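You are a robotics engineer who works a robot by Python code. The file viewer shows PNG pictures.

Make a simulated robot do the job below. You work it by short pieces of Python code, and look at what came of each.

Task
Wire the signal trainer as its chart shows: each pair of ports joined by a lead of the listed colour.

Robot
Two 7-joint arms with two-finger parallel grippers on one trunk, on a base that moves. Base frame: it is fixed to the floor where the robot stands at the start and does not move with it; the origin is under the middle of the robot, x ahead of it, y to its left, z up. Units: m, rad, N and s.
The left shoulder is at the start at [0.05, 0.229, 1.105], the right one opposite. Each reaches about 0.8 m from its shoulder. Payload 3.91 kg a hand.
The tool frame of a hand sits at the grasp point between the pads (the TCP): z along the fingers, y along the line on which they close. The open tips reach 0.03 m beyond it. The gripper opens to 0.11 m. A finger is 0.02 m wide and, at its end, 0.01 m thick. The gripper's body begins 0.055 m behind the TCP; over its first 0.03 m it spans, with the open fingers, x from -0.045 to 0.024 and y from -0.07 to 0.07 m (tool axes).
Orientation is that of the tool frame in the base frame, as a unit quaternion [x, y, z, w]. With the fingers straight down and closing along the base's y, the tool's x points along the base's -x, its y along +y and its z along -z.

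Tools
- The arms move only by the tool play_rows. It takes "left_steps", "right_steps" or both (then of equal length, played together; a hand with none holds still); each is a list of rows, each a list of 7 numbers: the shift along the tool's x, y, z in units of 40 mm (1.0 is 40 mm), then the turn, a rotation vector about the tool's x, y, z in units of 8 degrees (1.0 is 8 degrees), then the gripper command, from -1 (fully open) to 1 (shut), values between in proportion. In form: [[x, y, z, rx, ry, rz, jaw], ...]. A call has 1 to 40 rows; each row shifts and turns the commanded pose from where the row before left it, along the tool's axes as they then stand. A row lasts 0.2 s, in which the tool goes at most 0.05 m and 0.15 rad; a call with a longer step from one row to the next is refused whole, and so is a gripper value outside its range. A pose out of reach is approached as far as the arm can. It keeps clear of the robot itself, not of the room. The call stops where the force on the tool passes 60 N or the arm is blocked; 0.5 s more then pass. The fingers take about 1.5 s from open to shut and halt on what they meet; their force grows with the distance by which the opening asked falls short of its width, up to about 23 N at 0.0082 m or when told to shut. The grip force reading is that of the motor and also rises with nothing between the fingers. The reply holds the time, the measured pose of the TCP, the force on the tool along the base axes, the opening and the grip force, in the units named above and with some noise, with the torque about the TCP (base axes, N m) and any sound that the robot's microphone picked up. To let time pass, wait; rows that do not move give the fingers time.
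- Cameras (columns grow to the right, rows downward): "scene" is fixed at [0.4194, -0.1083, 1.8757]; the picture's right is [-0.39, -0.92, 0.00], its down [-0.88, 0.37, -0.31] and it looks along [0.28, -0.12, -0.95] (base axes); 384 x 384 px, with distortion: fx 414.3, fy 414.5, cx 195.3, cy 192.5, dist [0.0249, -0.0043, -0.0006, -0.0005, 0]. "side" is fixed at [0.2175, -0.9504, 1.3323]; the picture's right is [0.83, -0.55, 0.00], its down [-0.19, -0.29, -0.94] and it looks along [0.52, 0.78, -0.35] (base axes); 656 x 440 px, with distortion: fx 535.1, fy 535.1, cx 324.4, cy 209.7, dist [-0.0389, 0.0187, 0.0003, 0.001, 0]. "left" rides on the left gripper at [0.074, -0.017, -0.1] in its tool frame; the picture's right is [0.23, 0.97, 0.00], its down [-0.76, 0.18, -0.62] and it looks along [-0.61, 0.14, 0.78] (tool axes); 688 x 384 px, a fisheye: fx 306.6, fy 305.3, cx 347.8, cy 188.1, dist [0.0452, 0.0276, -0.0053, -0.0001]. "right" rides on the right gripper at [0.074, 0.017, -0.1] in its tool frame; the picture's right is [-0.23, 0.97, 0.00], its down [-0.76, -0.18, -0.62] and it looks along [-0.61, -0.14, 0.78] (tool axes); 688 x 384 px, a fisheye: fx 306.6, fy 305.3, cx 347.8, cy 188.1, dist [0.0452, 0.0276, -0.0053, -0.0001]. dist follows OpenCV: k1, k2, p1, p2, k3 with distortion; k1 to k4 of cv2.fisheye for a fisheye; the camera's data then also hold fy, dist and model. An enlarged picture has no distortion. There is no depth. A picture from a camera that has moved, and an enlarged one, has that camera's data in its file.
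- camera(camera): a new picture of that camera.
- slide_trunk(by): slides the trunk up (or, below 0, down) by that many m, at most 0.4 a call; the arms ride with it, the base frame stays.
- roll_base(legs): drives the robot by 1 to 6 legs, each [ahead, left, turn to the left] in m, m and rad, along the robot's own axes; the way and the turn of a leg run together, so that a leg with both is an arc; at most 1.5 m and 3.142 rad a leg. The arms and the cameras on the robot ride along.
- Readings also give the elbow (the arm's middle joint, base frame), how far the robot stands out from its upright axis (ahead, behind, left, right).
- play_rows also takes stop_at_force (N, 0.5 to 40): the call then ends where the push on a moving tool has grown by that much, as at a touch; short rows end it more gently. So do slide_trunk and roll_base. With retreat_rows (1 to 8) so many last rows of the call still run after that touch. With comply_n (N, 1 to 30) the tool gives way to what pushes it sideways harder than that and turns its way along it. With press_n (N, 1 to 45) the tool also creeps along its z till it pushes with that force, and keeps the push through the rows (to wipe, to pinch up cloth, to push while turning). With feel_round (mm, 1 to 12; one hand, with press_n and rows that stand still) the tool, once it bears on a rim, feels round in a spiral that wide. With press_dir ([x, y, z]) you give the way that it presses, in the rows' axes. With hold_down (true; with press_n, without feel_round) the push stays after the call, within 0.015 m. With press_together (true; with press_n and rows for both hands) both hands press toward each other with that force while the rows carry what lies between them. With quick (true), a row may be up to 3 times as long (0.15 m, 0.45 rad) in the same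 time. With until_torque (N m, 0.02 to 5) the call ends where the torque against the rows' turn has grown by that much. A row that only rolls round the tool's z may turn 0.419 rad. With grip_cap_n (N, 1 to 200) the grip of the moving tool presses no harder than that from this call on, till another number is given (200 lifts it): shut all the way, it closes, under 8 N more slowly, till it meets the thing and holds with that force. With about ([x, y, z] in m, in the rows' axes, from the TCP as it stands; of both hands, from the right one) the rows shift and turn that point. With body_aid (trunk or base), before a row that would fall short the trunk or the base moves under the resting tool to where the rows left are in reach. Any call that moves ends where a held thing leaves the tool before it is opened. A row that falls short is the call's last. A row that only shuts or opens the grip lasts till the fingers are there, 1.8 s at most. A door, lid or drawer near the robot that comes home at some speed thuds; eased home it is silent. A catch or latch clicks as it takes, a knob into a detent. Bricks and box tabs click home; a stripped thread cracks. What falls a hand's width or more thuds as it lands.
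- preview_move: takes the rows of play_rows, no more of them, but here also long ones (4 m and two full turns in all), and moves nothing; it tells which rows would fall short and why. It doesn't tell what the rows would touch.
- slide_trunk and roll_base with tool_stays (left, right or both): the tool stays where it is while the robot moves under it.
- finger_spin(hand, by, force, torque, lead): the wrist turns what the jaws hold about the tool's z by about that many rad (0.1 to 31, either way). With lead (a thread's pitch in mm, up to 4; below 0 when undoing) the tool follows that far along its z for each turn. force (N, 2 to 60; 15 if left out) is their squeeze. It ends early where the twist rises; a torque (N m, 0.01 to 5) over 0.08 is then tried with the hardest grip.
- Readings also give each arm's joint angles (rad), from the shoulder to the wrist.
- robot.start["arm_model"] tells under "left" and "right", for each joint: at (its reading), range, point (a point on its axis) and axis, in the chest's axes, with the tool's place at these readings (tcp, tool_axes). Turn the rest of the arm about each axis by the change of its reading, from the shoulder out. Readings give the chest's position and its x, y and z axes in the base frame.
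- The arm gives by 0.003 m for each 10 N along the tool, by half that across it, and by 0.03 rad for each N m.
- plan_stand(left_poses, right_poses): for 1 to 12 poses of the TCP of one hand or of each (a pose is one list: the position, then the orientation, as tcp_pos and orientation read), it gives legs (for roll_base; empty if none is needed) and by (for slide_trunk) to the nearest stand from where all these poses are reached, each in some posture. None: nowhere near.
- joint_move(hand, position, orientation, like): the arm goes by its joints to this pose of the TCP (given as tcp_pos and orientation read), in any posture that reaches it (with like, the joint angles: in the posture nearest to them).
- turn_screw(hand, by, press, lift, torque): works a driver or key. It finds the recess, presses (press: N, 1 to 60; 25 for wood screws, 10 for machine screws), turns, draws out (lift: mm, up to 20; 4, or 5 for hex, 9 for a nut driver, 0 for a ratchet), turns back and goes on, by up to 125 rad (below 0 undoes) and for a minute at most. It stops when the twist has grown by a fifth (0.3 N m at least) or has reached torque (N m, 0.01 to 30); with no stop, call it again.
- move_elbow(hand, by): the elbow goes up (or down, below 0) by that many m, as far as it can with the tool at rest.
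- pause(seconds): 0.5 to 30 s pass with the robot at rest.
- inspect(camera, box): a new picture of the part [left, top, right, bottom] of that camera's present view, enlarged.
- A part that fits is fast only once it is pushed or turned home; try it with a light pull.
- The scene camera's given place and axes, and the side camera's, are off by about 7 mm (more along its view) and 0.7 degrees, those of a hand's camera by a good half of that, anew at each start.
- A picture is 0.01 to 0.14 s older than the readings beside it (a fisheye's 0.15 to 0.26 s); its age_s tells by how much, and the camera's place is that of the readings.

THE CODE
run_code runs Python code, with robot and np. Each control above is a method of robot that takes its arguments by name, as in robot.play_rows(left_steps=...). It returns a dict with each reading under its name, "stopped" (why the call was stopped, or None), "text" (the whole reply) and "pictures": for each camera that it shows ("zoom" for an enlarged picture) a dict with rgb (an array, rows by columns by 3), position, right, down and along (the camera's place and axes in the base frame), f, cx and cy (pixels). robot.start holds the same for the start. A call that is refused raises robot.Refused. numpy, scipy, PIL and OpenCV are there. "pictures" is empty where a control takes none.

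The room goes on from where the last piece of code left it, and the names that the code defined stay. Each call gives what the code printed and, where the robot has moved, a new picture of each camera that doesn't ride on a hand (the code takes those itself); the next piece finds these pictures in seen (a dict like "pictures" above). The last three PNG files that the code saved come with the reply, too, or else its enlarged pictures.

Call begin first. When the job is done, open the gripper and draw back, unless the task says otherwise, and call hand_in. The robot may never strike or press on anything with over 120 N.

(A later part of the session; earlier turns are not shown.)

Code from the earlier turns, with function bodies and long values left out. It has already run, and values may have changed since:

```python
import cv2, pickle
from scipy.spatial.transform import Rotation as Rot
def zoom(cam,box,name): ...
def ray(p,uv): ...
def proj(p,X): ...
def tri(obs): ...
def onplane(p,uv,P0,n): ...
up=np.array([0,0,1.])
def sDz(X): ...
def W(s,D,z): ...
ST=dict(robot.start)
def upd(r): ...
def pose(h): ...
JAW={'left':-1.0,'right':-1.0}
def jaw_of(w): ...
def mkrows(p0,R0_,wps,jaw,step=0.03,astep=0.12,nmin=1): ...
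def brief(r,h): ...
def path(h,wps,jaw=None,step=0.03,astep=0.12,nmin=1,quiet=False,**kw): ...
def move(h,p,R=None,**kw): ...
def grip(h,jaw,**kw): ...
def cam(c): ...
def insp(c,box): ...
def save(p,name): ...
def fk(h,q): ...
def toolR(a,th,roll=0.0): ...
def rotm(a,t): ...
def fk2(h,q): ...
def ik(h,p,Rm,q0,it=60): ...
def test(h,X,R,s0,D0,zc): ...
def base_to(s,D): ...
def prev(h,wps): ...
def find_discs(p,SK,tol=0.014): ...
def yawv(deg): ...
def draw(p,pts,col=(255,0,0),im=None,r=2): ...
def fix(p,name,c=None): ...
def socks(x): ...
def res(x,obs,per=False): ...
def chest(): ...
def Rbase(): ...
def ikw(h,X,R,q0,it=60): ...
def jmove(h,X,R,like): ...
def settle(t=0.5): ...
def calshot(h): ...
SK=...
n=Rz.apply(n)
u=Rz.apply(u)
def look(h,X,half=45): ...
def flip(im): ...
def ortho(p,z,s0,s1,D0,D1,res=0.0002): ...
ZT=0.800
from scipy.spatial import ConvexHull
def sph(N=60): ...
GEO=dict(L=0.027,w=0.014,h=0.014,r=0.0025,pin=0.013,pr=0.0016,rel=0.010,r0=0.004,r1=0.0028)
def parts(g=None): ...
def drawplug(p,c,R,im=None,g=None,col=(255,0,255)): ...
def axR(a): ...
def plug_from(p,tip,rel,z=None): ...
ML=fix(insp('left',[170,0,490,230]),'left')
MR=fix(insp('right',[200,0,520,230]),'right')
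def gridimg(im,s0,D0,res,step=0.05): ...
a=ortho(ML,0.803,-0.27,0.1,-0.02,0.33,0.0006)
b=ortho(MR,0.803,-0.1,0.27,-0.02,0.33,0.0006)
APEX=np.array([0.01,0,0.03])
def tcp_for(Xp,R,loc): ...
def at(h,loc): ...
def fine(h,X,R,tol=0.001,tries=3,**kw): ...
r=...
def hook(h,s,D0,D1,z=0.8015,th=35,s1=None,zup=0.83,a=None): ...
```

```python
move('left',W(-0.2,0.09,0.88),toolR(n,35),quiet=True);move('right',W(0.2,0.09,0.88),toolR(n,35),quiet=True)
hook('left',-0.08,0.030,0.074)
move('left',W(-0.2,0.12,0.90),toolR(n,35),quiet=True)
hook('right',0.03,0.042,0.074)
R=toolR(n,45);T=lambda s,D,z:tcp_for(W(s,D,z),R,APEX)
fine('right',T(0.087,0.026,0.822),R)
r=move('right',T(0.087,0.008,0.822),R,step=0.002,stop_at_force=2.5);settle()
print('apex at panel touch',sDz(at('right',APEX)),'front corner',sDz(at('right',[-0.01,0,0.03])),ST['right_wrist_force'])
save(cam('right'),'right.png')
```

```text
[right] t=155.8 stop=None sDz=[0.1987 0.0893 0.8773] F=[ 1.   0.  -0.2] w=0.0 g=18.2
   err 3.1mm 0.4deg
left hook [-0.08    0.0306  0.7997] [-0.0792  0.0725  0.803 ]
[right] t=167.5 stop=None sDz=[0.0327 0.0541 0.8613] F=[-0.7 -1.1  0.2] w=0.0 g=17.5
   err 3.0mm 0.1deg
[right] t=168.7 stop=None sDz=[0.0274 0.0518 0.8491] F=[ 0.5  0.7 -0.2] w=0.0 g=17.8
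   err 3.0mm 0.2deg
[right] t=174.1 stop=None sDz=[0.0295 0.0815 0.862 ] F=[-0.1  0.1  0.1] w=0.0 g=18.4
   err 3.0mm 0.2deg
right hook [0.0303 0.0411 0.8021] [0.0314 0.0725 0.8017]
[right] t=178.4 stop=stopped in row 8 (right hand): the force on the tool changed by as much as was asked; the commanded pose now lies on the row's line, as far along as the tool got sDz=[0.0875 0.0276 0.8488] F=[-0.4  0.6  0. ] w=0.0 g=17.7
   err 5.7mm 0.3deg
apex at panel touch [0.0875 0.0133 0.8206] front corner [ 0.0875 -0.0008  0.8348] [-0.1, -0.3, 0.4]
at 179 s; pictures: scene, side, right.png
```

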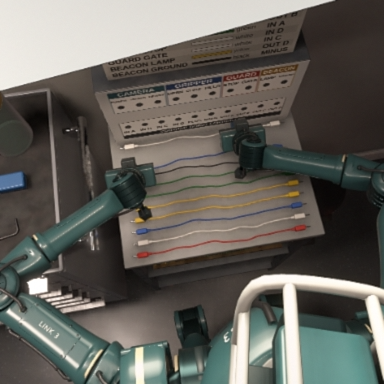

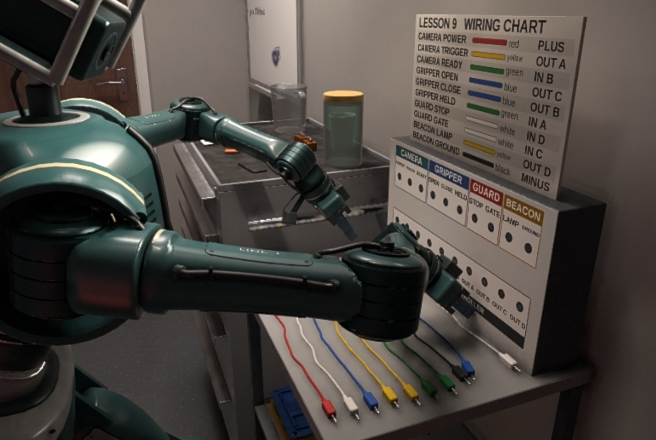

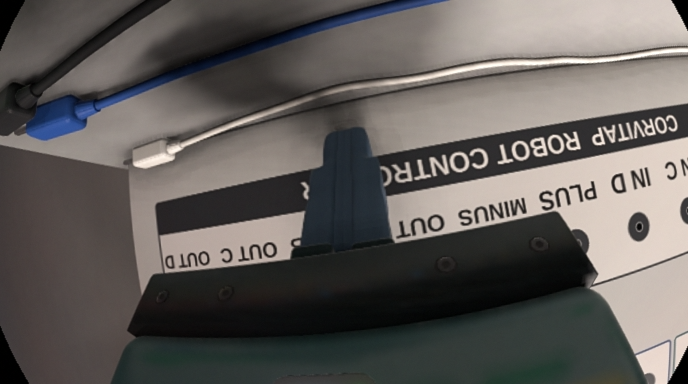

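```python
h='right'
r=move(h,T(0.087,0.0145,0.8008),R,step=0.002,stop_at_force=6);print(sDz(at(h,APEX)))
r=move(h,T(0.087,0.055,0.801),R,step=0.004,stop_at_force=8);print(sDz(at(h,APEX)))
move(h,T(0.087,0.050,0.84),R,quiet=True)
def overview(hands=('left','right'),D1=0.2,res=0.0006):
    ims=[];global OV;OV={}
    for h in hands:
        sg=-1 if h=='left' else 1
        move(h,W(sg*0.12,0.13,0.97),toolR(n,0),quiet=True,jaw=-1)
    settle(1.0)
    for h in hands:
        P=fix(insp(h,[150,0,550,230]),h);OV[h]=P
        s0=-0.27 if h=='left' else -0.05
        ims.append(gridimg(ortho(P,0.804,s0,s0+0.32,-0.01,D1,res),s0,-0.01,res))
    save(np.hstack(ims),'ov.png')
overview()
```

```text
[right] t=181.2 stop=None sDz=[0.0853 0.0298 0.8306] F=[-0.5 -0.3  0.3] w=0.0 g=18.1
   err 2.6mm 0.2deg
[0.0853 0.0158 0.8023]
[right] t=183.6 stop=None sDz=[0.0891 0.0686 0.8297] F=[ 2.6 -0.8  2.3] w=0.0 g=18.3
   err 2.2mm 0.5deg
[0.0891 0.0542 0.8016]
[right] t=184.4 stop=None sDz=[0.0846 0.067  0.8673] F=[ 0.2  0.1 -0.1] w=0.0 g=18.2
   err 3.9mm 0.3deg
at 190 s; pictures: scene, side, ov.png
```

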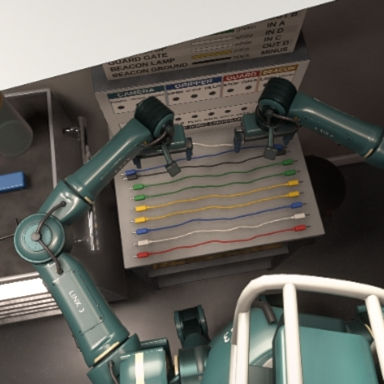

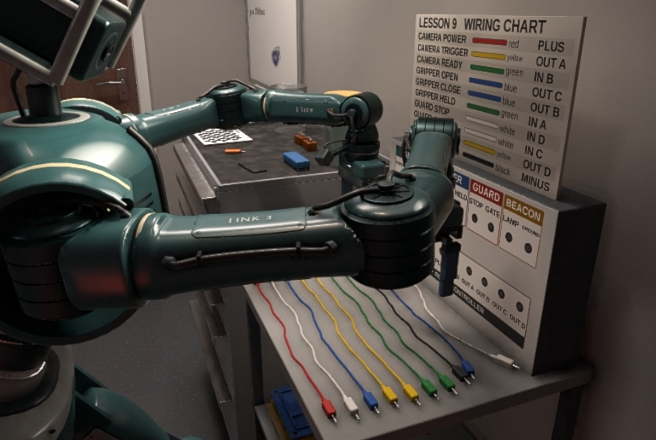

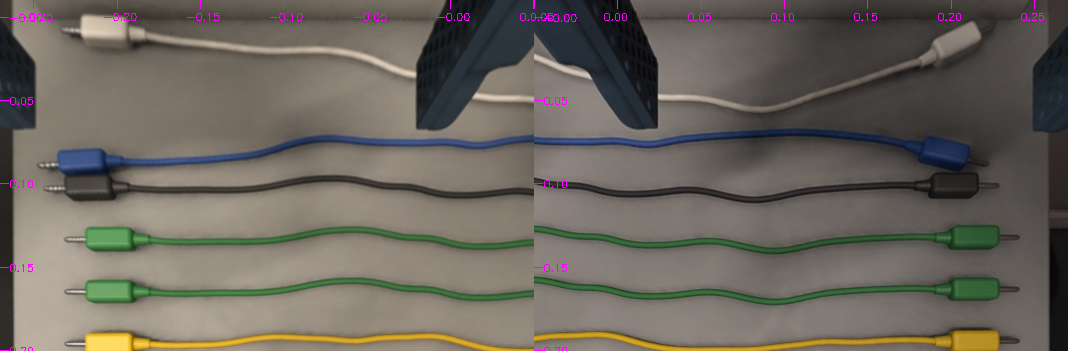

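```python
grip('left',1);grip('right',1)
move('right',W(0.17,0.08,0.90),toolR(n,45),quiet=True)
move('left',W(-0.11,0.07,0.90),toolR(n,45),quiet=True)
hook('left',-0.10,0.0145,0.046,z=0.8008,th=45)
hook('right',0.168,0.0190,0.050,z=0.8012,th=45)
move('right',W(0.17,0.10,0.90),toolR(n,35),quiet=True)
move('left',W(-0.15,0.10,0.90),toolR(n,35),quiet=True)
overview(D1=0.12)
```

```text
[left] t=196.9 stop=None sDz=[-0.1106  0.0723  0.8955] F=[-0.5  0.4 -0.2] w=0.0 g=17.8
   err 5.1mm 0.3deg
left hook [-0.1007  0.0151  0.8014] [-0.0993  0.0446  0.8015]
right hook [0.1683 0.0186 0.802 ] [0.168  0.0496 0.7997]
[right] t=217.7 stop=None sDz=[0.1197 0.1336 0.9682] F=[-0.6  0.6 -0.5] w=0.1101 g=0.0
   err 4.1mm 0.4deg
at 219 s; pictures: scene, side, ov.png
```

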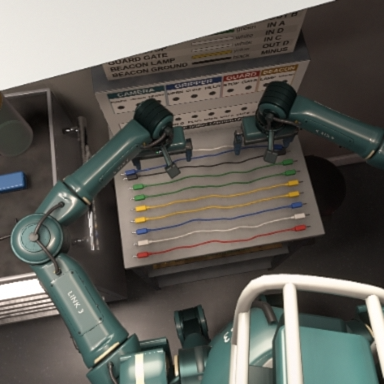

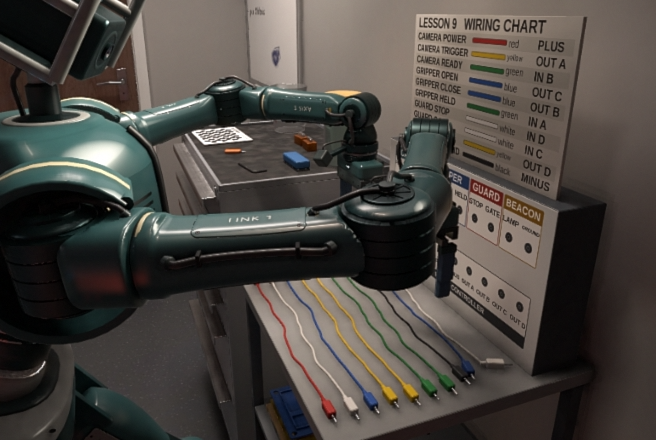

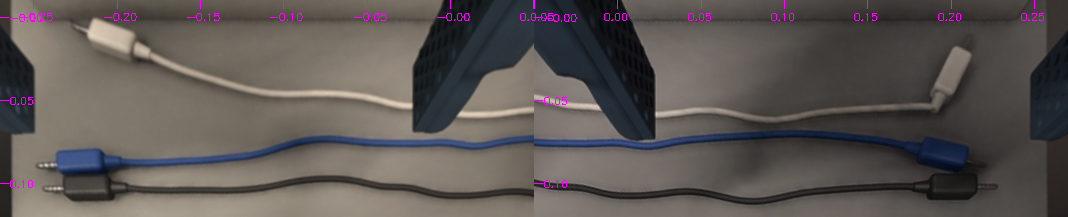

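```python
grip('left',1)
move('left',W(-0.17,0.07,0.90),toolR(n,45),quiet=True)
hook('left',-0.170,0.0170,0.050,z=0.801,th=45)
move('left',W(-0.17,0.09,0.90),toolR(n,20),quiet=True,jaw=-1)
move('left',W(-0.19,0.09,0.90),toolR(n,0),quiet=True)
move('right',W(0.19,0.09,0.90),toolR(n,0),quiet=True);settle(1)
VL=look('left',W(-0.195,0.04,0.806),55);VR=look('right',W(0.195,0.04,0.806),55)
save(np.hstack([cv2.resize(VL['rgb'],(516,516),interpolation=cv2.INTER_AREA),cv2.resize(VR['rgb'],(516,516),interpolation=cv2.INTER_AREA)]),'a.png')
```

```text
[left] t=223.6 stop=None sDz=[-0.1674  0.0356  0.8608] F=[-0.6 -0.7 -0.3] w=0.0002 g=17.9
   err 3.6mm 0.4deg
[left] t=228.1 stop=stopped in row 2 (left hand): the force on the tool changed by as much as was asked; the commanded pose now lies on the row's line, as far along as the tool got sDz=[-0.1706  0.0325  0.8282] F=[-1.1  0.4  3.2] w=0.0002 g=18.2
   err 31.6mm 0.1deg
left hook [-0.169   0.0155  0.8003] [-0.1706  0.0184  0.7999]
[right] t=232.7 stop=None sDz=[0.1926 0.0877 0.9037] F=[ 0.2 -0.9  0.9] w=0.1101 g=0.1
   err 5.1mm 0.3deg
at 234 s; pictures: scene, side, a.png
```

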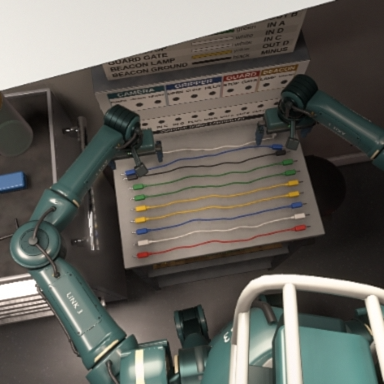

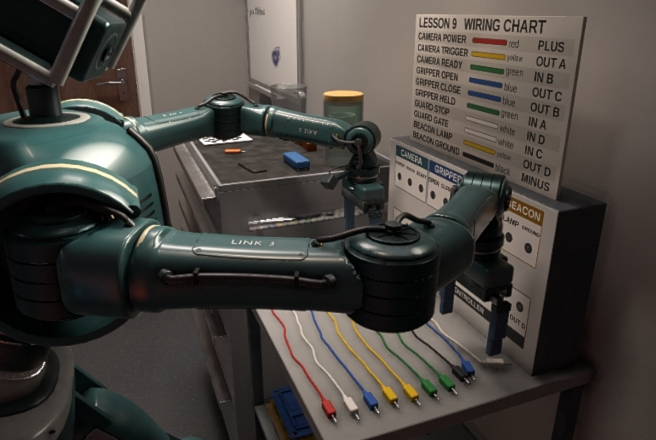

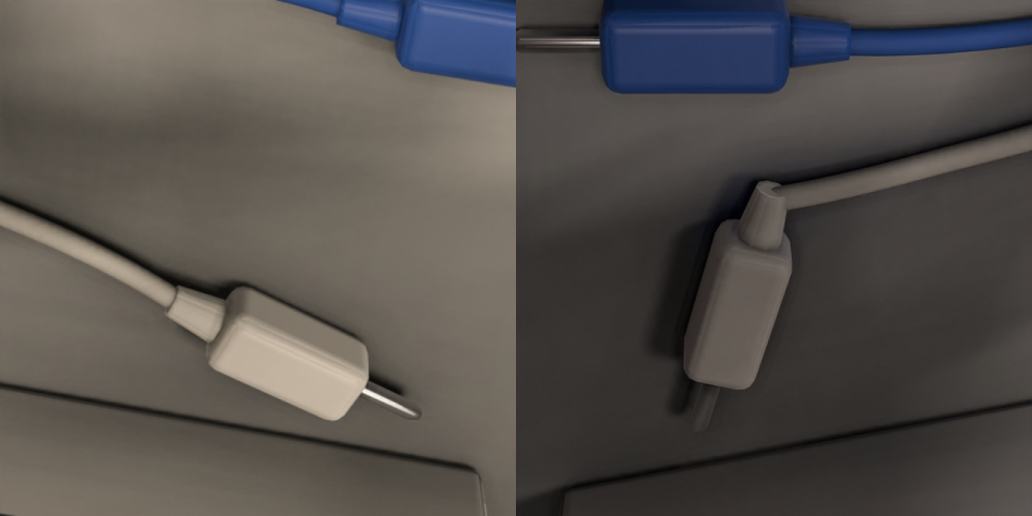

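```python
print(sDz(onplane(VL,(170*4/3,297*4/3),[0,0,.806],up)),sDz(onplane(VL,(60*4/3,233*4/3),[0,0,.803],up)))
grip('left',1)
move('left',W(-0.17,0.07,0.89),toolR(n,45),quiet=True)
hook('left',-0.172,0.0180,0.050,z=0.8022,th=45)
move('left',W(-0.17,0.09,0.90),toolR(n,20),quiet=True,jaw=-1)
move('left',W(-0.19,0.09,0.90),toolR(n,0),quiet=True);settle(1)
VL=look('left',W(-0.195,0.04,0.806),55)

def lab_img(p):
    if '_lab' not in p:
        g=np.log(cv2.GaussianBlur(p['rgb'].astype(np.float32),(0,0),1.2)+8)
        p['_lab']=g
    return p['_lab']
def contour(p,c,R,which=(0,1,2),ds=4):
    P=parts();uvs=[proj(p,c+R.apply(q)) for q in P];H=[ConvexHull(uv) for uv in uvs];out=[]
    for i in which:
        v=H[i].vertices;uv=uvs[i][v];X=P[i][v]
        for j in range(len(v)):
            a,b=uv[j],uv[(j+1)%len(v)];l=np.linalg.norm(b-a)
            if l<1e-6: continue
            nn=np.array([b[1]-a[1],a[0]-b[0]])/l
            m=max(1,int(l/ds))
            for t in (np.arange(m)+.5)/m:
                q=a+(b-a)*t
                if any((H[k].equations[:,:2]@q+H[k].equations[:,2]).max()<3 for k in range(3) if k!=i): continue
                out.append((X[j]*(1-t)+X[(j+1)%len(v)]*t,q,nn,min(1,l/m/ds),i))
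    return [np.array(z) for z in zip(*out)]
def edge_score(p,X,nn,wt,chroma):
    g=lab_img(p);uv=proj(p,X)
    def S(o):
        q=(uv+o*nn).astype(np.float32)
        return cv2.remap(g,q[None,:,0],q[None,:,1],cv2.INTER_LINEAR,borderMode=cv2.BORDER_REPLICATE)[0]
    d=S(-2.0)-S(2.0);lum=d.mean(1);ch=np.linalg.norm(d-lum[:,None],axis=1)
    return (wt*(np.minimum(np.abs(lum),0.35)*(0.4 if chroma else 1)+np.minimum(ch,0.5)*1.5)).sum()/wt.sum()
from scipy.optimize import minimize
def fit_table(p,c,a,chroma=True,rng=0.004,arng=10):
    ang0=np.arctan2(a[1],a[0]);c=np.array([c[0],c[1],ZT+0.006])
    mk=lambda v:(c+np.array([v[0],v[1],0])*0.001,Rot.from_rotvec(up*(ang0+np.radians(v[2]*2))))
    v=np.zeros(3)
    for it in range(2):
        Xl,_,nn,wt,_=contour(p,*mk(v))
        def f(v):
            cc,R=mk(v);return -edge_score(p,cc+R.apply(Xl),nn,wt,chroma)
        if it==0:
            G=[(i,j,k) for i in np.arange(-rng*1000,rng*1000+.1,.5) for j in np.arange(-rng*1000,rng*1000+.1,.5) for k in np.arange(-arng/2,arng/2+.1,1.25)]
            v=np.array(G[int(np.argmin([f(g) for g in G]))],float)
        o=minimize(f,v,method='Nelder-Mead',options=dict(initial_simplex=v+np.vstack([np.zeros(3),np.eye(3)*.3]),xatol=.02,fatol=1e-5));v=o.x
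    cc,R=mk(v);return cc,R.apply([1,0,0]),-o.fun
def angof(a): return np.degrees(np.arctan2(a@u,a@n))
def dirof(deg): return n*np.cos(np.radians(deg))+u*np.sin(np.radians(deg))
c,a,l=plug_from(VR,((700-516)*4/3,432*4/3),((768-516)*4/3,187*4/3));print(sDz(c),angof(a),l)
cR,aR,sc_=fit_table(VR,c,a,False,0.002);print(sDz(cR),angof(aR),sc_)
def half(im,k=0.75): return cv2.resize(im,None,fx=k,fy=k,interpolation=cv2.INTER_AREA)
save(np.hstack([half(VL['rgb']),half(drawplug(VR,cR,axR(aR)))]),'a.png')
```

```text
[-0.1802  0.0298  0.806 ] [-0.16    0.0365  0.803 ]
[left] t=237.0 stop=None sDz=[-0.172   0.0717  0.8884] F=[ 0.3 -0.1  0.6] w=0.0 g=18.4
   err 3.1mm 0.2deg
left hook [-0.1732  0.0184  0.8006] [-0.1713  0.0505  0.802 ]
[0.2029 0.0342 0.806 ] 26.15349605878141 0.0518383408069102
[0.2031 0.035  0.806 ] 28.98432867019649 0.26089408219898075
at 247 s; pictures: scene, side, a.png
```

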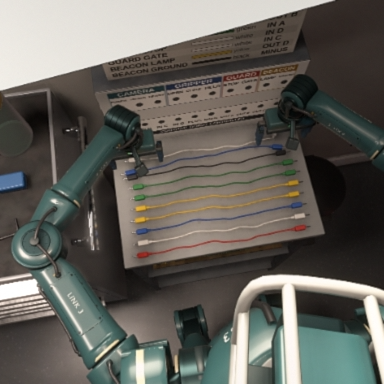

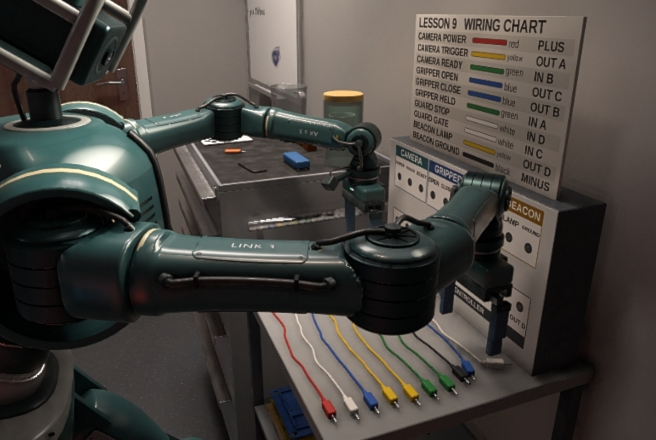

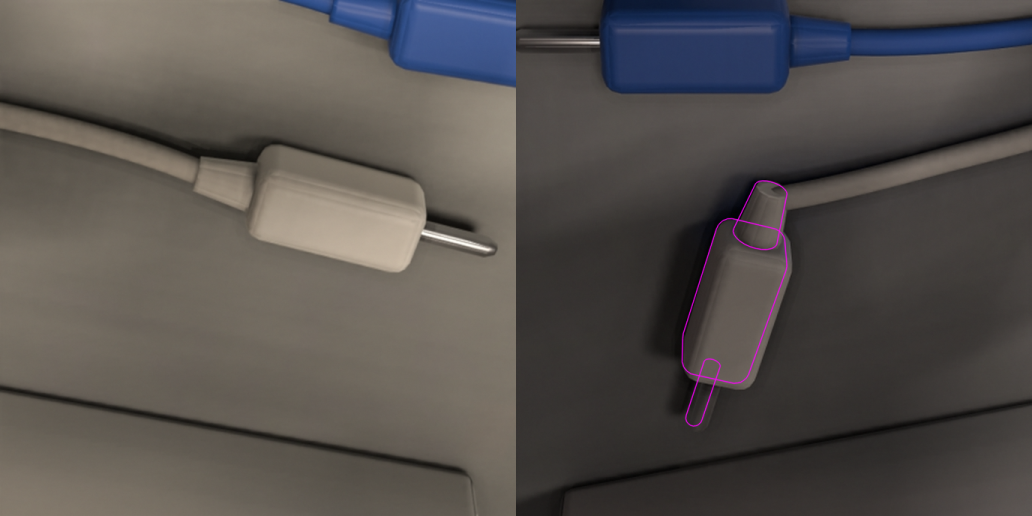

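```python
c,a,l=plug_from(VL,(497*4/3,250*4/3),(198*4/3,173*4/3));print(sDz(c),angof(a),l)
cL,aL,sc_=fit_table(VL,c,a,False,0.001,5);print(sDz(cL),angof(aL),sc_)
PARK={'left':(W(-0.27,0.22,1.06),toolR(n,45)),'right':(W(0.27,0.22,1.06),toolR(n,45))}
def park(h,**kw): return move(h,*PARK[h],quiet=True,**kw)
park('right')
TH=50
def grasp_pose(c,a,dz,th=None,back=0.002):
    R=toolR(a,th or TH);X=np.array([c[0],c[1],ZT+dz])-back*np.array(a)
    return tcp_for(X,R,APEX),R
ag=dirof(-60)
X,R=grasp_pose(cL,ag,0.05)
wp=[(W(-0.17,0.10,0.92),toolR(dirof(-30),TH)),(X,R)]
print(prev('left',wp+[grasp_pose(cL,ag,0.0)]))
path('left',wp,jaw=jaw_of(0.03))
fine('left',*grasp_pose(cL,ag,0.022));settle()
V=look('left',cL,55);print(ST['left_joint angles'],sDz(ST['left_elbow']))
c2,a2,sc_=fit_table(V,cL,aL,False,0.002,5);print(sDz(c2),angof(a2),sc_)
save(np.hstack([half(drawplug(VL,cL,axR(aL))),half(drawplug(V,c2,axR(a2)))]),'a.png')
```

```text
[-0.2045  0.0539  0.806 ] -86.67843820923197 0.05112051355229589
[-0.2048  0.0542  0.806 ] -87.79331766259902 0.24434126248286409
[right] t=249.1 stop=None sDz=[0.2671 0.226  1.0564] F=[0.5 0.5 0.8] w=0.1101 g=0.0
   err 7.6mm 0.1deg
every row is in reach
[left] t=252.4 stop=None sDz=[-0.1903  0.0659  0.8774] F=[0.1 0.2 0.7] w=0.03 g=0.1
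   err 2.9mm 0.3deg
[1.51, 0.302, -1.911, 1.281, -2.278, 1.674, -0.991] [-0.2853  0.3052  1.0781]
[-0.2056  0.0538  0.806 ] -87.1748858737728 0.15949029085530123
at 255 s; pictures: scene, side, a.png
```

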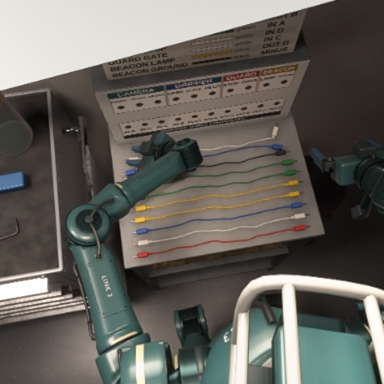

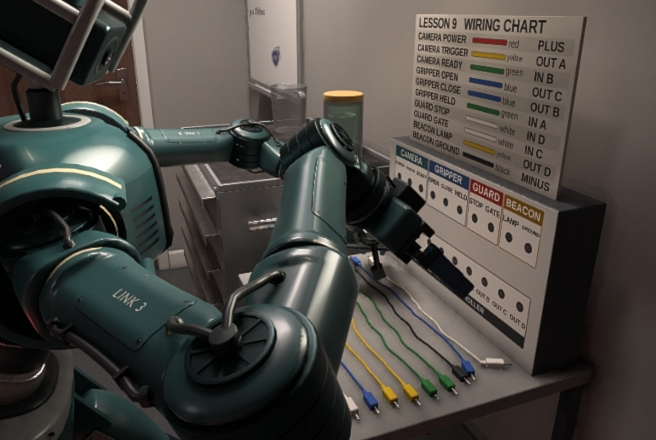

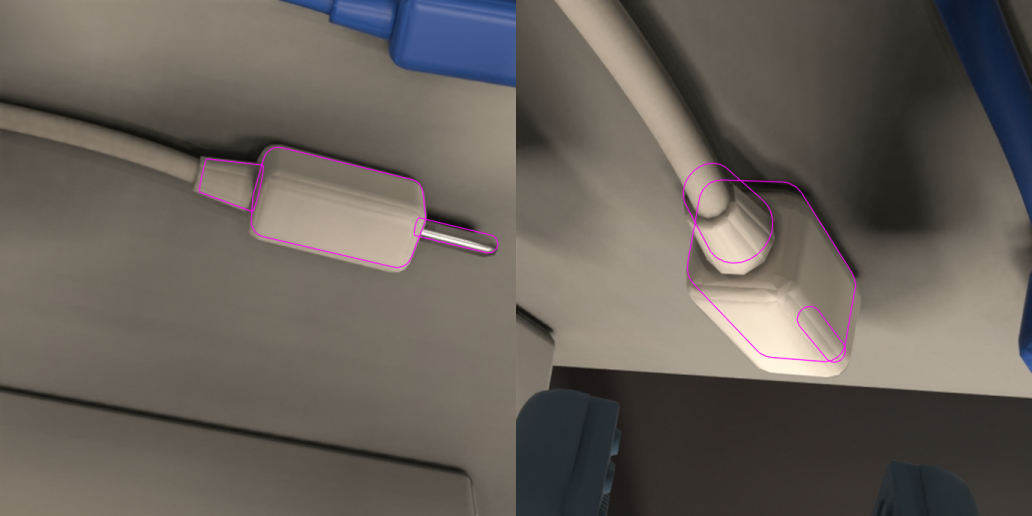

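```python
h='left'
r=move(h,*grasp_pose(cL,ag,-0.004),step=0.002,stop_at_force=3);print(sDz(at(h,APEX)))
r=grip(h,jaw_of(0.016));brief(r,h)
r=grip(h,1);brief(r,h);settle();print(sDz(at(h,APEX)),ST[h+'_width'],ST[h+'_grip_force'],ST[h+'_wrist_force'])
Va=look(h,cL,55)
p,R=pose(h);move(h,p+0.03*up,R,step=0.008);settle()
Vb=look(h,cL+0.03*up,55)
save(np.hstack([half(Va['rgb']),half(Vb['rgb'])]),'a.png')
```

```text
[left] t=257.9 stop=stopped in row 13 (left hand): the force on the tool changed by as much as was asked; the commanded pose now lies on the row's line, as far along as the tool got sDz=[-0.1899  0.0635  0.8296] F=[-0.1 -0.7 -0.8] w=0.03 g=0.1
   err 6.8mm 0.3deg
[-0.2042  0.0552  0.8027]
[left] t=258.8 stop=None sDz=[-0.19    0.063   0.8296] F=[ 0.3  0.8 -0.1] w=0.0161 g=0.0
[left] t=259.7 stop=None sDz=[-0.1883  0.0629  0.831 ] F=[ 0.4 -0.2  0.2] w=0.012 g=22.3
[-0.2025  0.0546  0.8041] 0.012 22.2 [0.1, 0.5, -0.4]
[left] t=261.4 stop=None sDz=[-0.1891  0.0642  0.8603] F=[ 0.2  0.4 -0.1] w=0.012 g=22.0
   err 1.7mm 0.2deg
at 262 s; pictures: scene, side, a.png
```

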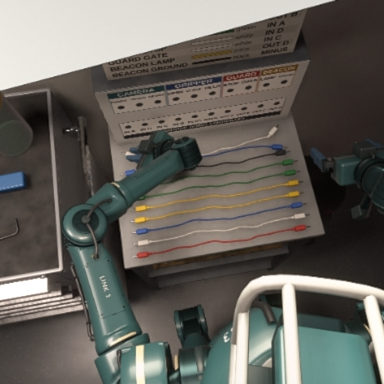

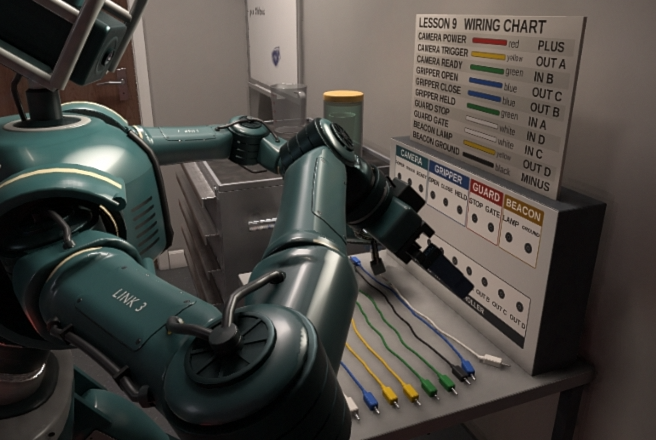

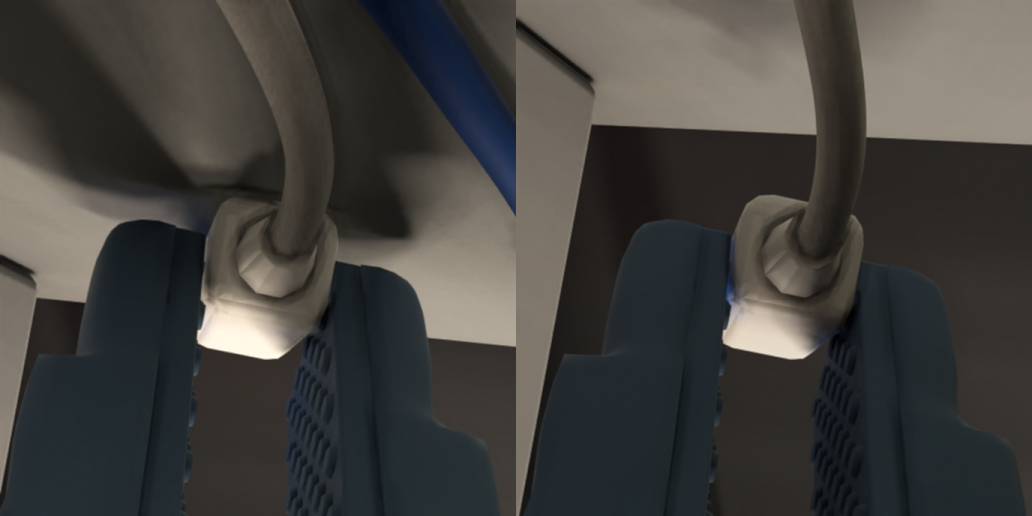

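```python
GEO.update(w=0.013,h=0.013)
HOLD={}
def nominal_hold(th=TH,dz=0.002,back=0.002):
    R=toolR(n,th);return APEX+R.inv().apply(back*n+(0.0065-dz)*up),R.inv()*axR(n)
HOLD['left']=nominal_hold()
def tiploc(h): c,Rp=HOLD[h];return c+Rp.apply([GEO['L']/2+GEO['pin'],0,0])
def ins_pose(h,X,gap,roll=0):
    R=Rot.from_rotvec(n*np.radians(roll))*axR(n)*HOLD[h][1].inv();return tcp_for(X-gap*n,R,tiploc(h)),R
def plug_world(h): p,R=pose(h);return p+R.apply(HOLD[h][0]),R*HOLD[h][1]
K=('L',2)
wp=[ins_pose(h,SK[K]-0.04*u-0.02*up,0.05),ins_pose(h,SK[K],0.03)]
path(h,wp,step=0.015,astep=0.08);fine(h,*ins_pose(h,SK[K],0.012))
def cam_pose(h,eye,target,aim=(0.0,-0.25)):
    # tool pose that puts the hand camera at eye, with target at normalised picture offset aim, camera below the hand
    sg=1 if h=='right' else -1
    cp=np.array([0.074,0.017*sg,-0.1]);al=np.array([-0.61,-0.14*sg,0.78]);rt=np.array([-0.23*sg,0.97,0]);dn=np.cross(al,rt)
    v=al+aim[0]*rt+aim[1]*dn;v/=np.linalg.norm(v);d=target-eye;d/=np.linalg.norm(d)
    hz=np.cross(up,d);hz/=np.linalg.norm(hz)
    R=Rot.align_vectors([d,hz],[v,[0,1,0]],weights=[np.inf,1])[0]
    return eye-R.apply(cp),R
X,R=cam_pose('right',W(0.17,0.17,0.93),SK[K]-0.02*n);print(sDz(X),R.apply([0,0,1]))
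print(prev('right',[(X,R)]))
```

```text
[left] t=265.9 stop=None sDz=[-0.1086  0.074   0.9225] F=[ 0.5 -0.3 -0.4] w=0.012 g=21.7
   err 2.3mm 0.1deg
[0.0629 0.1061 0.9447] [ 0.4979  0.7125 -0.4944]
every row is in reach
at 268 s; pictures: scene, side
```

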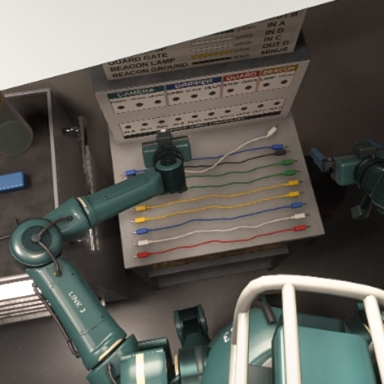

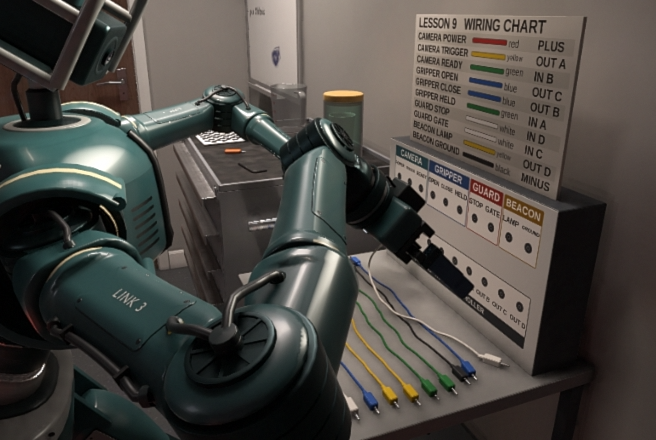

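```python
X,R=cam_pose('right',W(0.19,0.17,0.93),SK[K]-0.02*n)
move('right',X,R,jaw=jaw_of(0.07));settle(0.8)
c,Rp=plug_world('left')
Vs=look('right',c+0.012*n,32);Vo=look('left',c,55)
def mark(p,X,im,col=(0,255,255)):
    t=np.linspace(0,2*np.pi,40)
    for r_ in (0.0078,0.002):
        cv2.polylines(im,[np.round(proj(p,X+r_*(np.outer(np.cos(t),u)+np.outer(np.sin(t),up)))*16).astype(np.int32)],True,col,1,cv2.LINE_AA,4)
    return im
save(np.hstack([flip(half(mark(Vo,SK[K],drawplug(Vo,c,Rp)))),flip(half(mark(Vs,SK[K],drawplug(Vs,c,Rp))))]),'a.png')
save(flip(cam('right')['rgb']),'b.png')
```

```text
[right] t=272.0 stop=None sDz=[0.0814 0.1068 0.9462] F=[ 0.1 -1.  -0.9] w=0.0697 g=0.1
   err 2.5mm 0.2deg
at 273 s; pictures: scene, side, a.png, b.png
```

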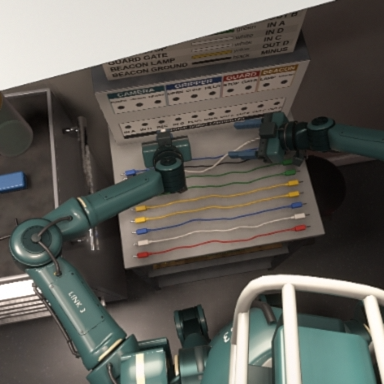

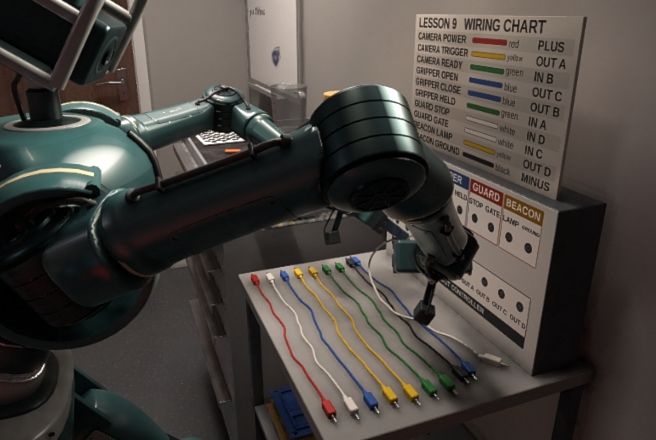

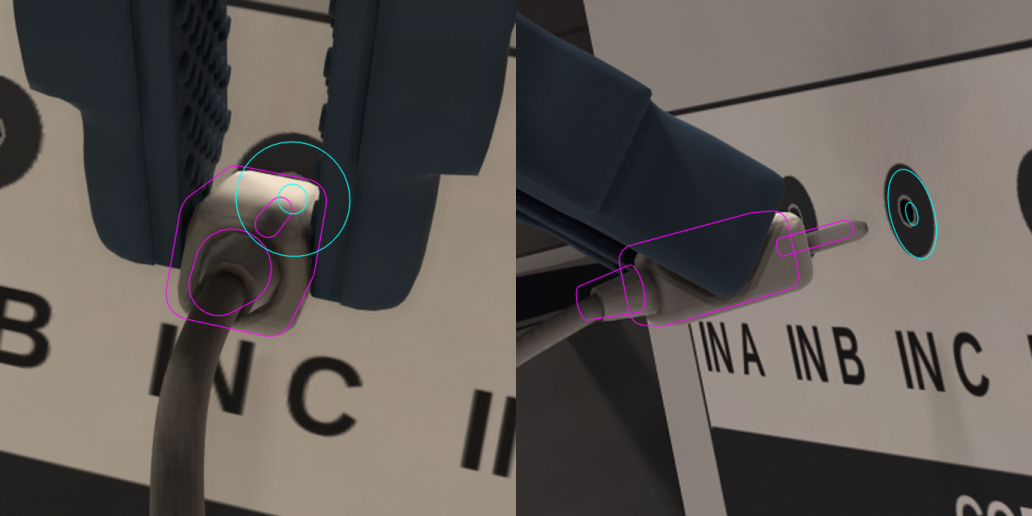

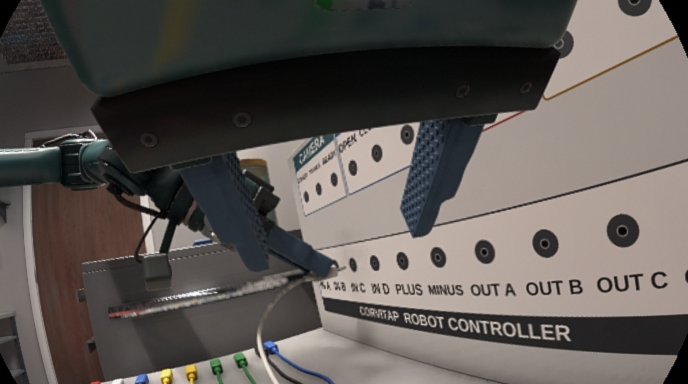

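```python
HOLD['left']=(HOLD['left'][0]+toolR(n,TH).inv().apply(0.0022*n+0.0008*u-0.0005*up),HOLD['left'][1])
off=0.001*up
print(fine(h,*ins_pose(h,SK[K]+off,0.004),tol=0.0008)*1000);settle()
print('tip',sDz(at(h,tiploc(h))))
r=move(h,*ins_pose(h,SK[K]+off,-0.016),step=0.002,stop_at_force=5);print('tip',sDz(at(h,tiploc(h))));settle();print(ST[h+'_wrist_force'])
c,Rp=plug_world('left')
Vs=look('right',c+0.012*n,32);Vo=look('left',c,55)
save(np.hstack([flip(half(mark(Vo,SK[K],drawplug(Vo,c,Rp)))),flip(half(Vs['rgb']))]),'a.png')
```

```text
[ 1.3084 -1.5023  0.6074]
tip [-0.1082  0.0024  0.9014]
[left] t=276.6 stop=stopped in row 5 (left hand): the force on the tool changed by as much as was asked; the commanded pose now lies on the row's line, as far along as the tool got sDz=[-0.1092  0.0485  0.9249] F=[-1.1  0.2 -1.1] w=0.012 g=22.2
   err 16.3mm 0.3deg
tip [-0.1086  0.0004  0.9017]
[0.5, 0.3, -1.6]
at 277 s; pictures: scene, side, a.png
```

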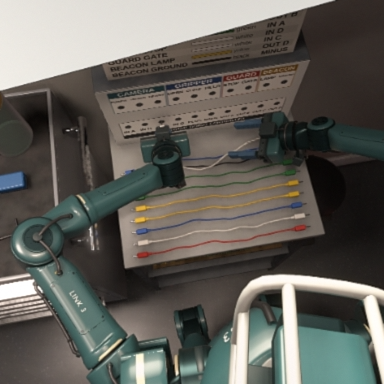

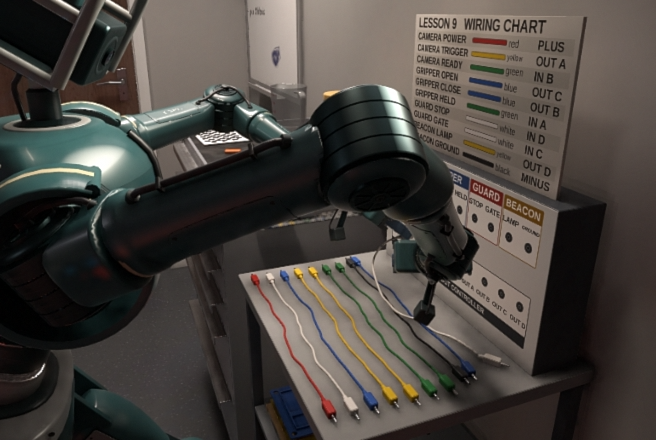

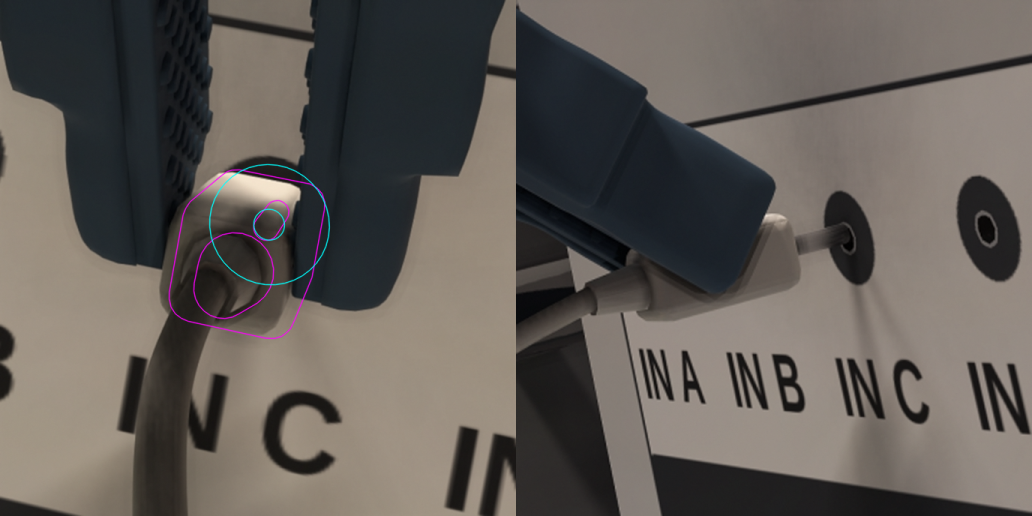

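```python
def press(h,N=12,feel=None,rows=6):
    p,R=pose(h);d=R.inv().apply(n);kw=dict(feel_round=feel) if feel else {}
    r=upd(robot.play_rows(**{h+'_steps':[[0,0,0,0,0,0,JAW[h]]]*rows},press_n=N,press_dir=[float(v) for v in d],**kw))
    print('press',r['stopped'],'tip',sDz(at(h,tiploc(h))),'F',np.array(r[h+'_wrist_force']),[l for l in r['text'].split('\n') if not any(l.startswith(k) for k in('clock','left','right','trunk','robot','stands','chest'))]);return r
r=press(h,12,feel=2)
settle();print(ST[h+'_wrist_force'],sDz(at(h,tiploc(h))))
c,Rp=plug_world('left')
Vs=look('right',c+0.012*n,32);Vo=look('left',c,55)
save(np.hstack([flip(half(Vo['rgb'])),flip(half(Vs['rgb']))]),'a.png')
```

```text
press stopped in row 6 (left hand): it sank and bears again, or is held from two sides; the commanded pose is now the measured one tip [-0.109  -0.0093  0.901 ] F [-3.   1.1 -0.6] ['the left tool went since the first touch: [0.0087, -0.0018, 0.0]', 'stopped in row 6 (left hand): it sank and bears again, or is held from two sides; the commanded pose is now the measured one']
[-3.4, 0.9, 0.1] [-0.1091 -0.0093  0.901 ]
at 281 s; pictures: scene, side, a.png
```

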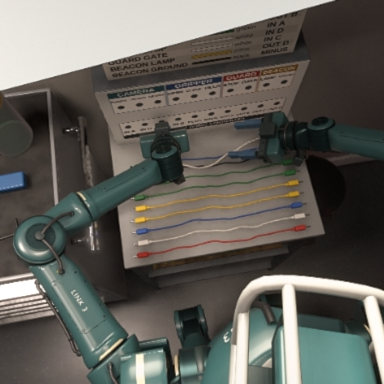

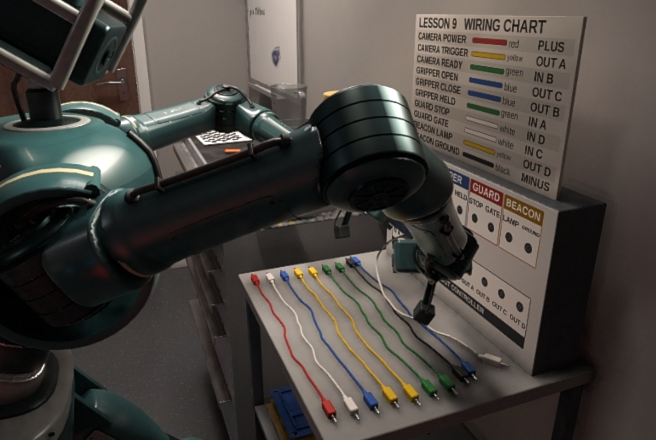

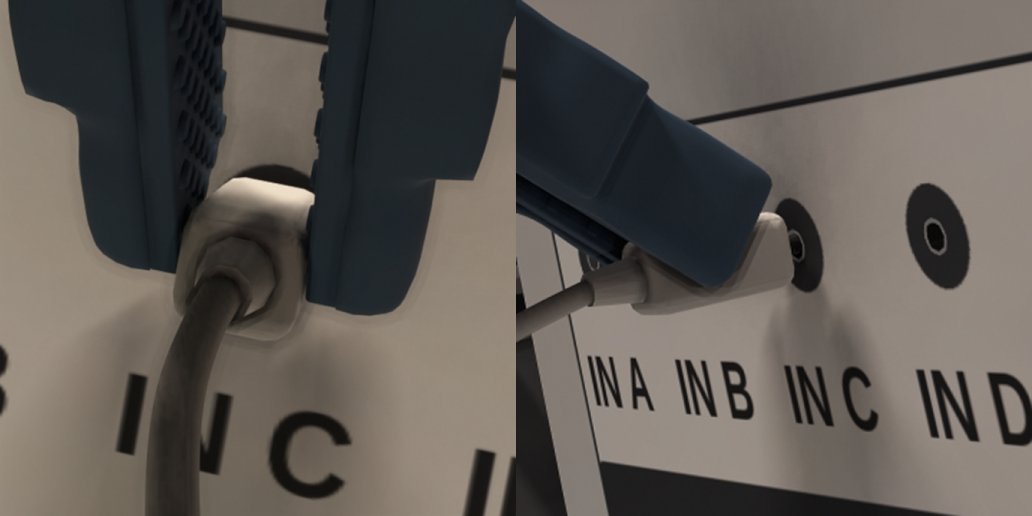

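```python
r=press(h,12,rows=8)
r=press(h,17,rows=8)
settle();print(ST[h+'_wrist_force'],sDz(at(h,tiploc(h))))
Vs=look('right',c+0.012*n,32);Vo=look('left',c,55)
save(np.hstack([flip(half(Vo['rgb'])),flip(half(Vs['rgb']))]),'a.png')
```

```text
press None tip [-0.1088 -0.0117  0.9008] F [-9.5  3.6 -0.5] ['heard: snap']
press None tip [-0.1088 -0.0123  0.8996] F [-15.7   6.4   1.2] []
[-16.2, 6.9, 1.8] [-0.1088 -0.0123  0.8996]
at 285 s; pictures: scene, side, a.png
```

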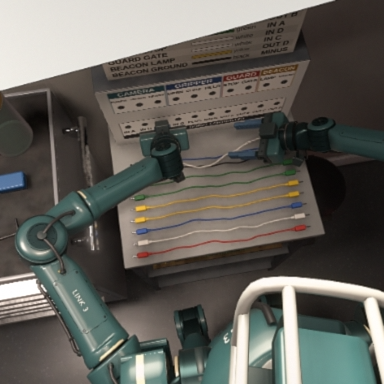

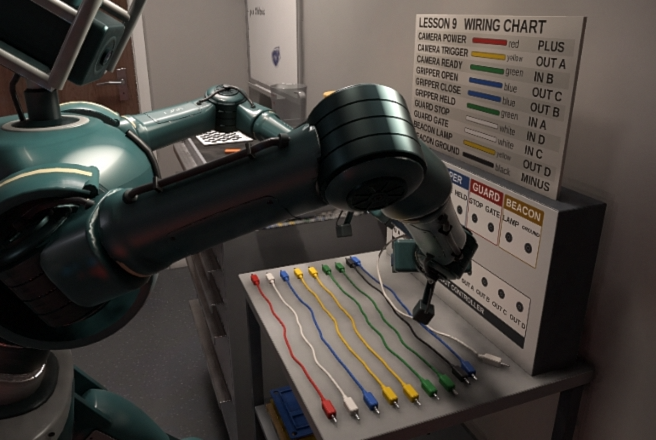

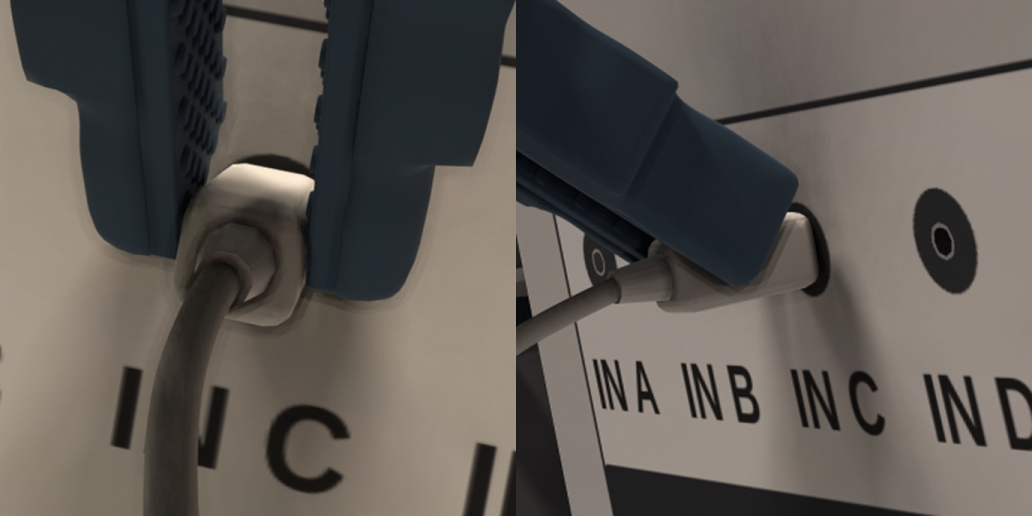

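```python
r=press(h,1,rows=6)
p,R=pose(h);r=move(h,p-0.004*n,R,step=0.001,stop_at_force=2.5);print(sDz(at(h,tiploc(h))))
r=grip(h,jaw_of(0.024));brief(r,h)
p,R=pose(h);path(h,[(p-0.03*n+0.03*up,R),(p-0.10*n+0.10*up,R)],step=0.012);settle()
Vs=look('right',c+0.012*n,32)
save(np.hstack([flip(half(Vs['rgb']))]),'a.png');save(flip(cam('right')['rgb']),'b.png')
```

```text
press None tip [-0.1087 -0.0123  0.8998] F [-0.9  0.3  1.4] []
[left] t=287.2 stop=stopped in row 3 (left hand): the force on the tool changed by as much as was asked; the commanded pose now lies on the row's line, as far along as the tool got sDz=[-0.1096  0.0354  0.9239] F=[ 0.3  0.3 -0.2] w=0.012 g=22.0
   err 4.0mm 0.1deg
[-0.1087 -0.0123  0.8998]
[left] t=287.8 stop=None sDz=[-0.1107  0.0345  0.9235] F=[ 0.2 -0.4  0. ] w=0.024 g=0.0
[left] t=290.9 stop=None sDz=[-0.1106  0.1352  1.0235] F=[ 0.6  0.3 -0.8] w=0.024 g=0.0
   err 0.7mm 0.0deg
at 291 s; pictures: scene, side, a.png, b.png
```

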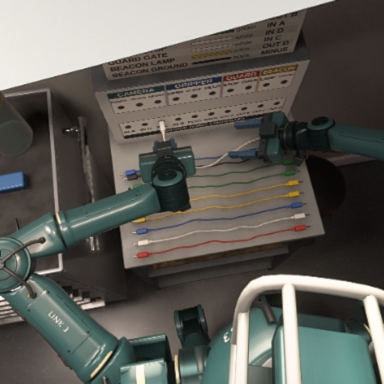

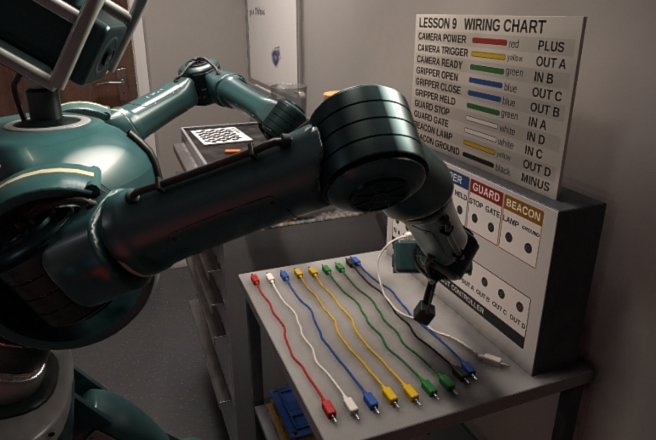

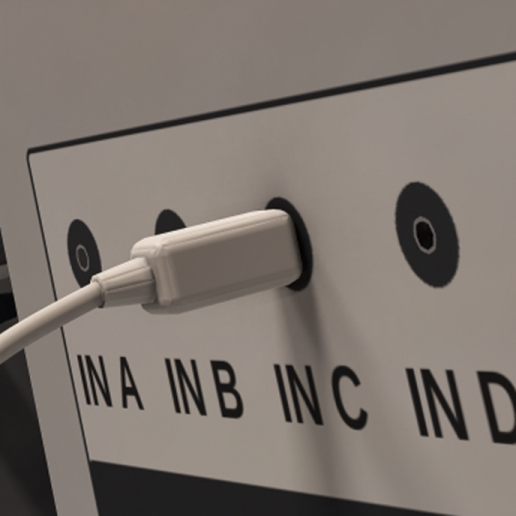

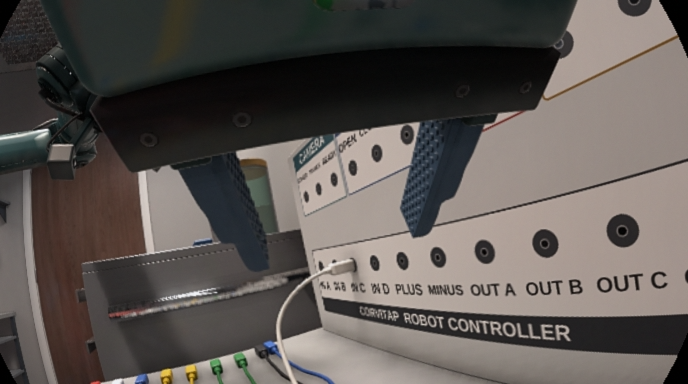

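```python
PARK={'left':(W(-0.29,0.24,1.12),toolR(n,45)),'right':(W(0.29,0.22,1.24),toolR(n,35))}
path('right',[(W(0.2,0.18,1.05),toolR(n,45)),PARK['right']],quiet=True);park('left');settle()
def fixed_views():
    a=insp('scene',[100,70,330,280]);b=insp('side',[230,130,600,440])
    global FV;FV=(a,b)
    ia=cv2.resize(a['rgb'],(444,444),interpolation=cv2.INTER_CUBIC)
    save(np.hstack([ia,b['rgb'][:444]]),'fv.png')
fixed_views()
```

```text
[left] t=297.7 stop=None sDz=[-0.2911  0.2399  1.1244] F=[0.1 0.6 0.1] w=0.024 g=0.0
   err 4.5mm 0.2deg
at 298 s; pictures: scene, side, fv.png
```

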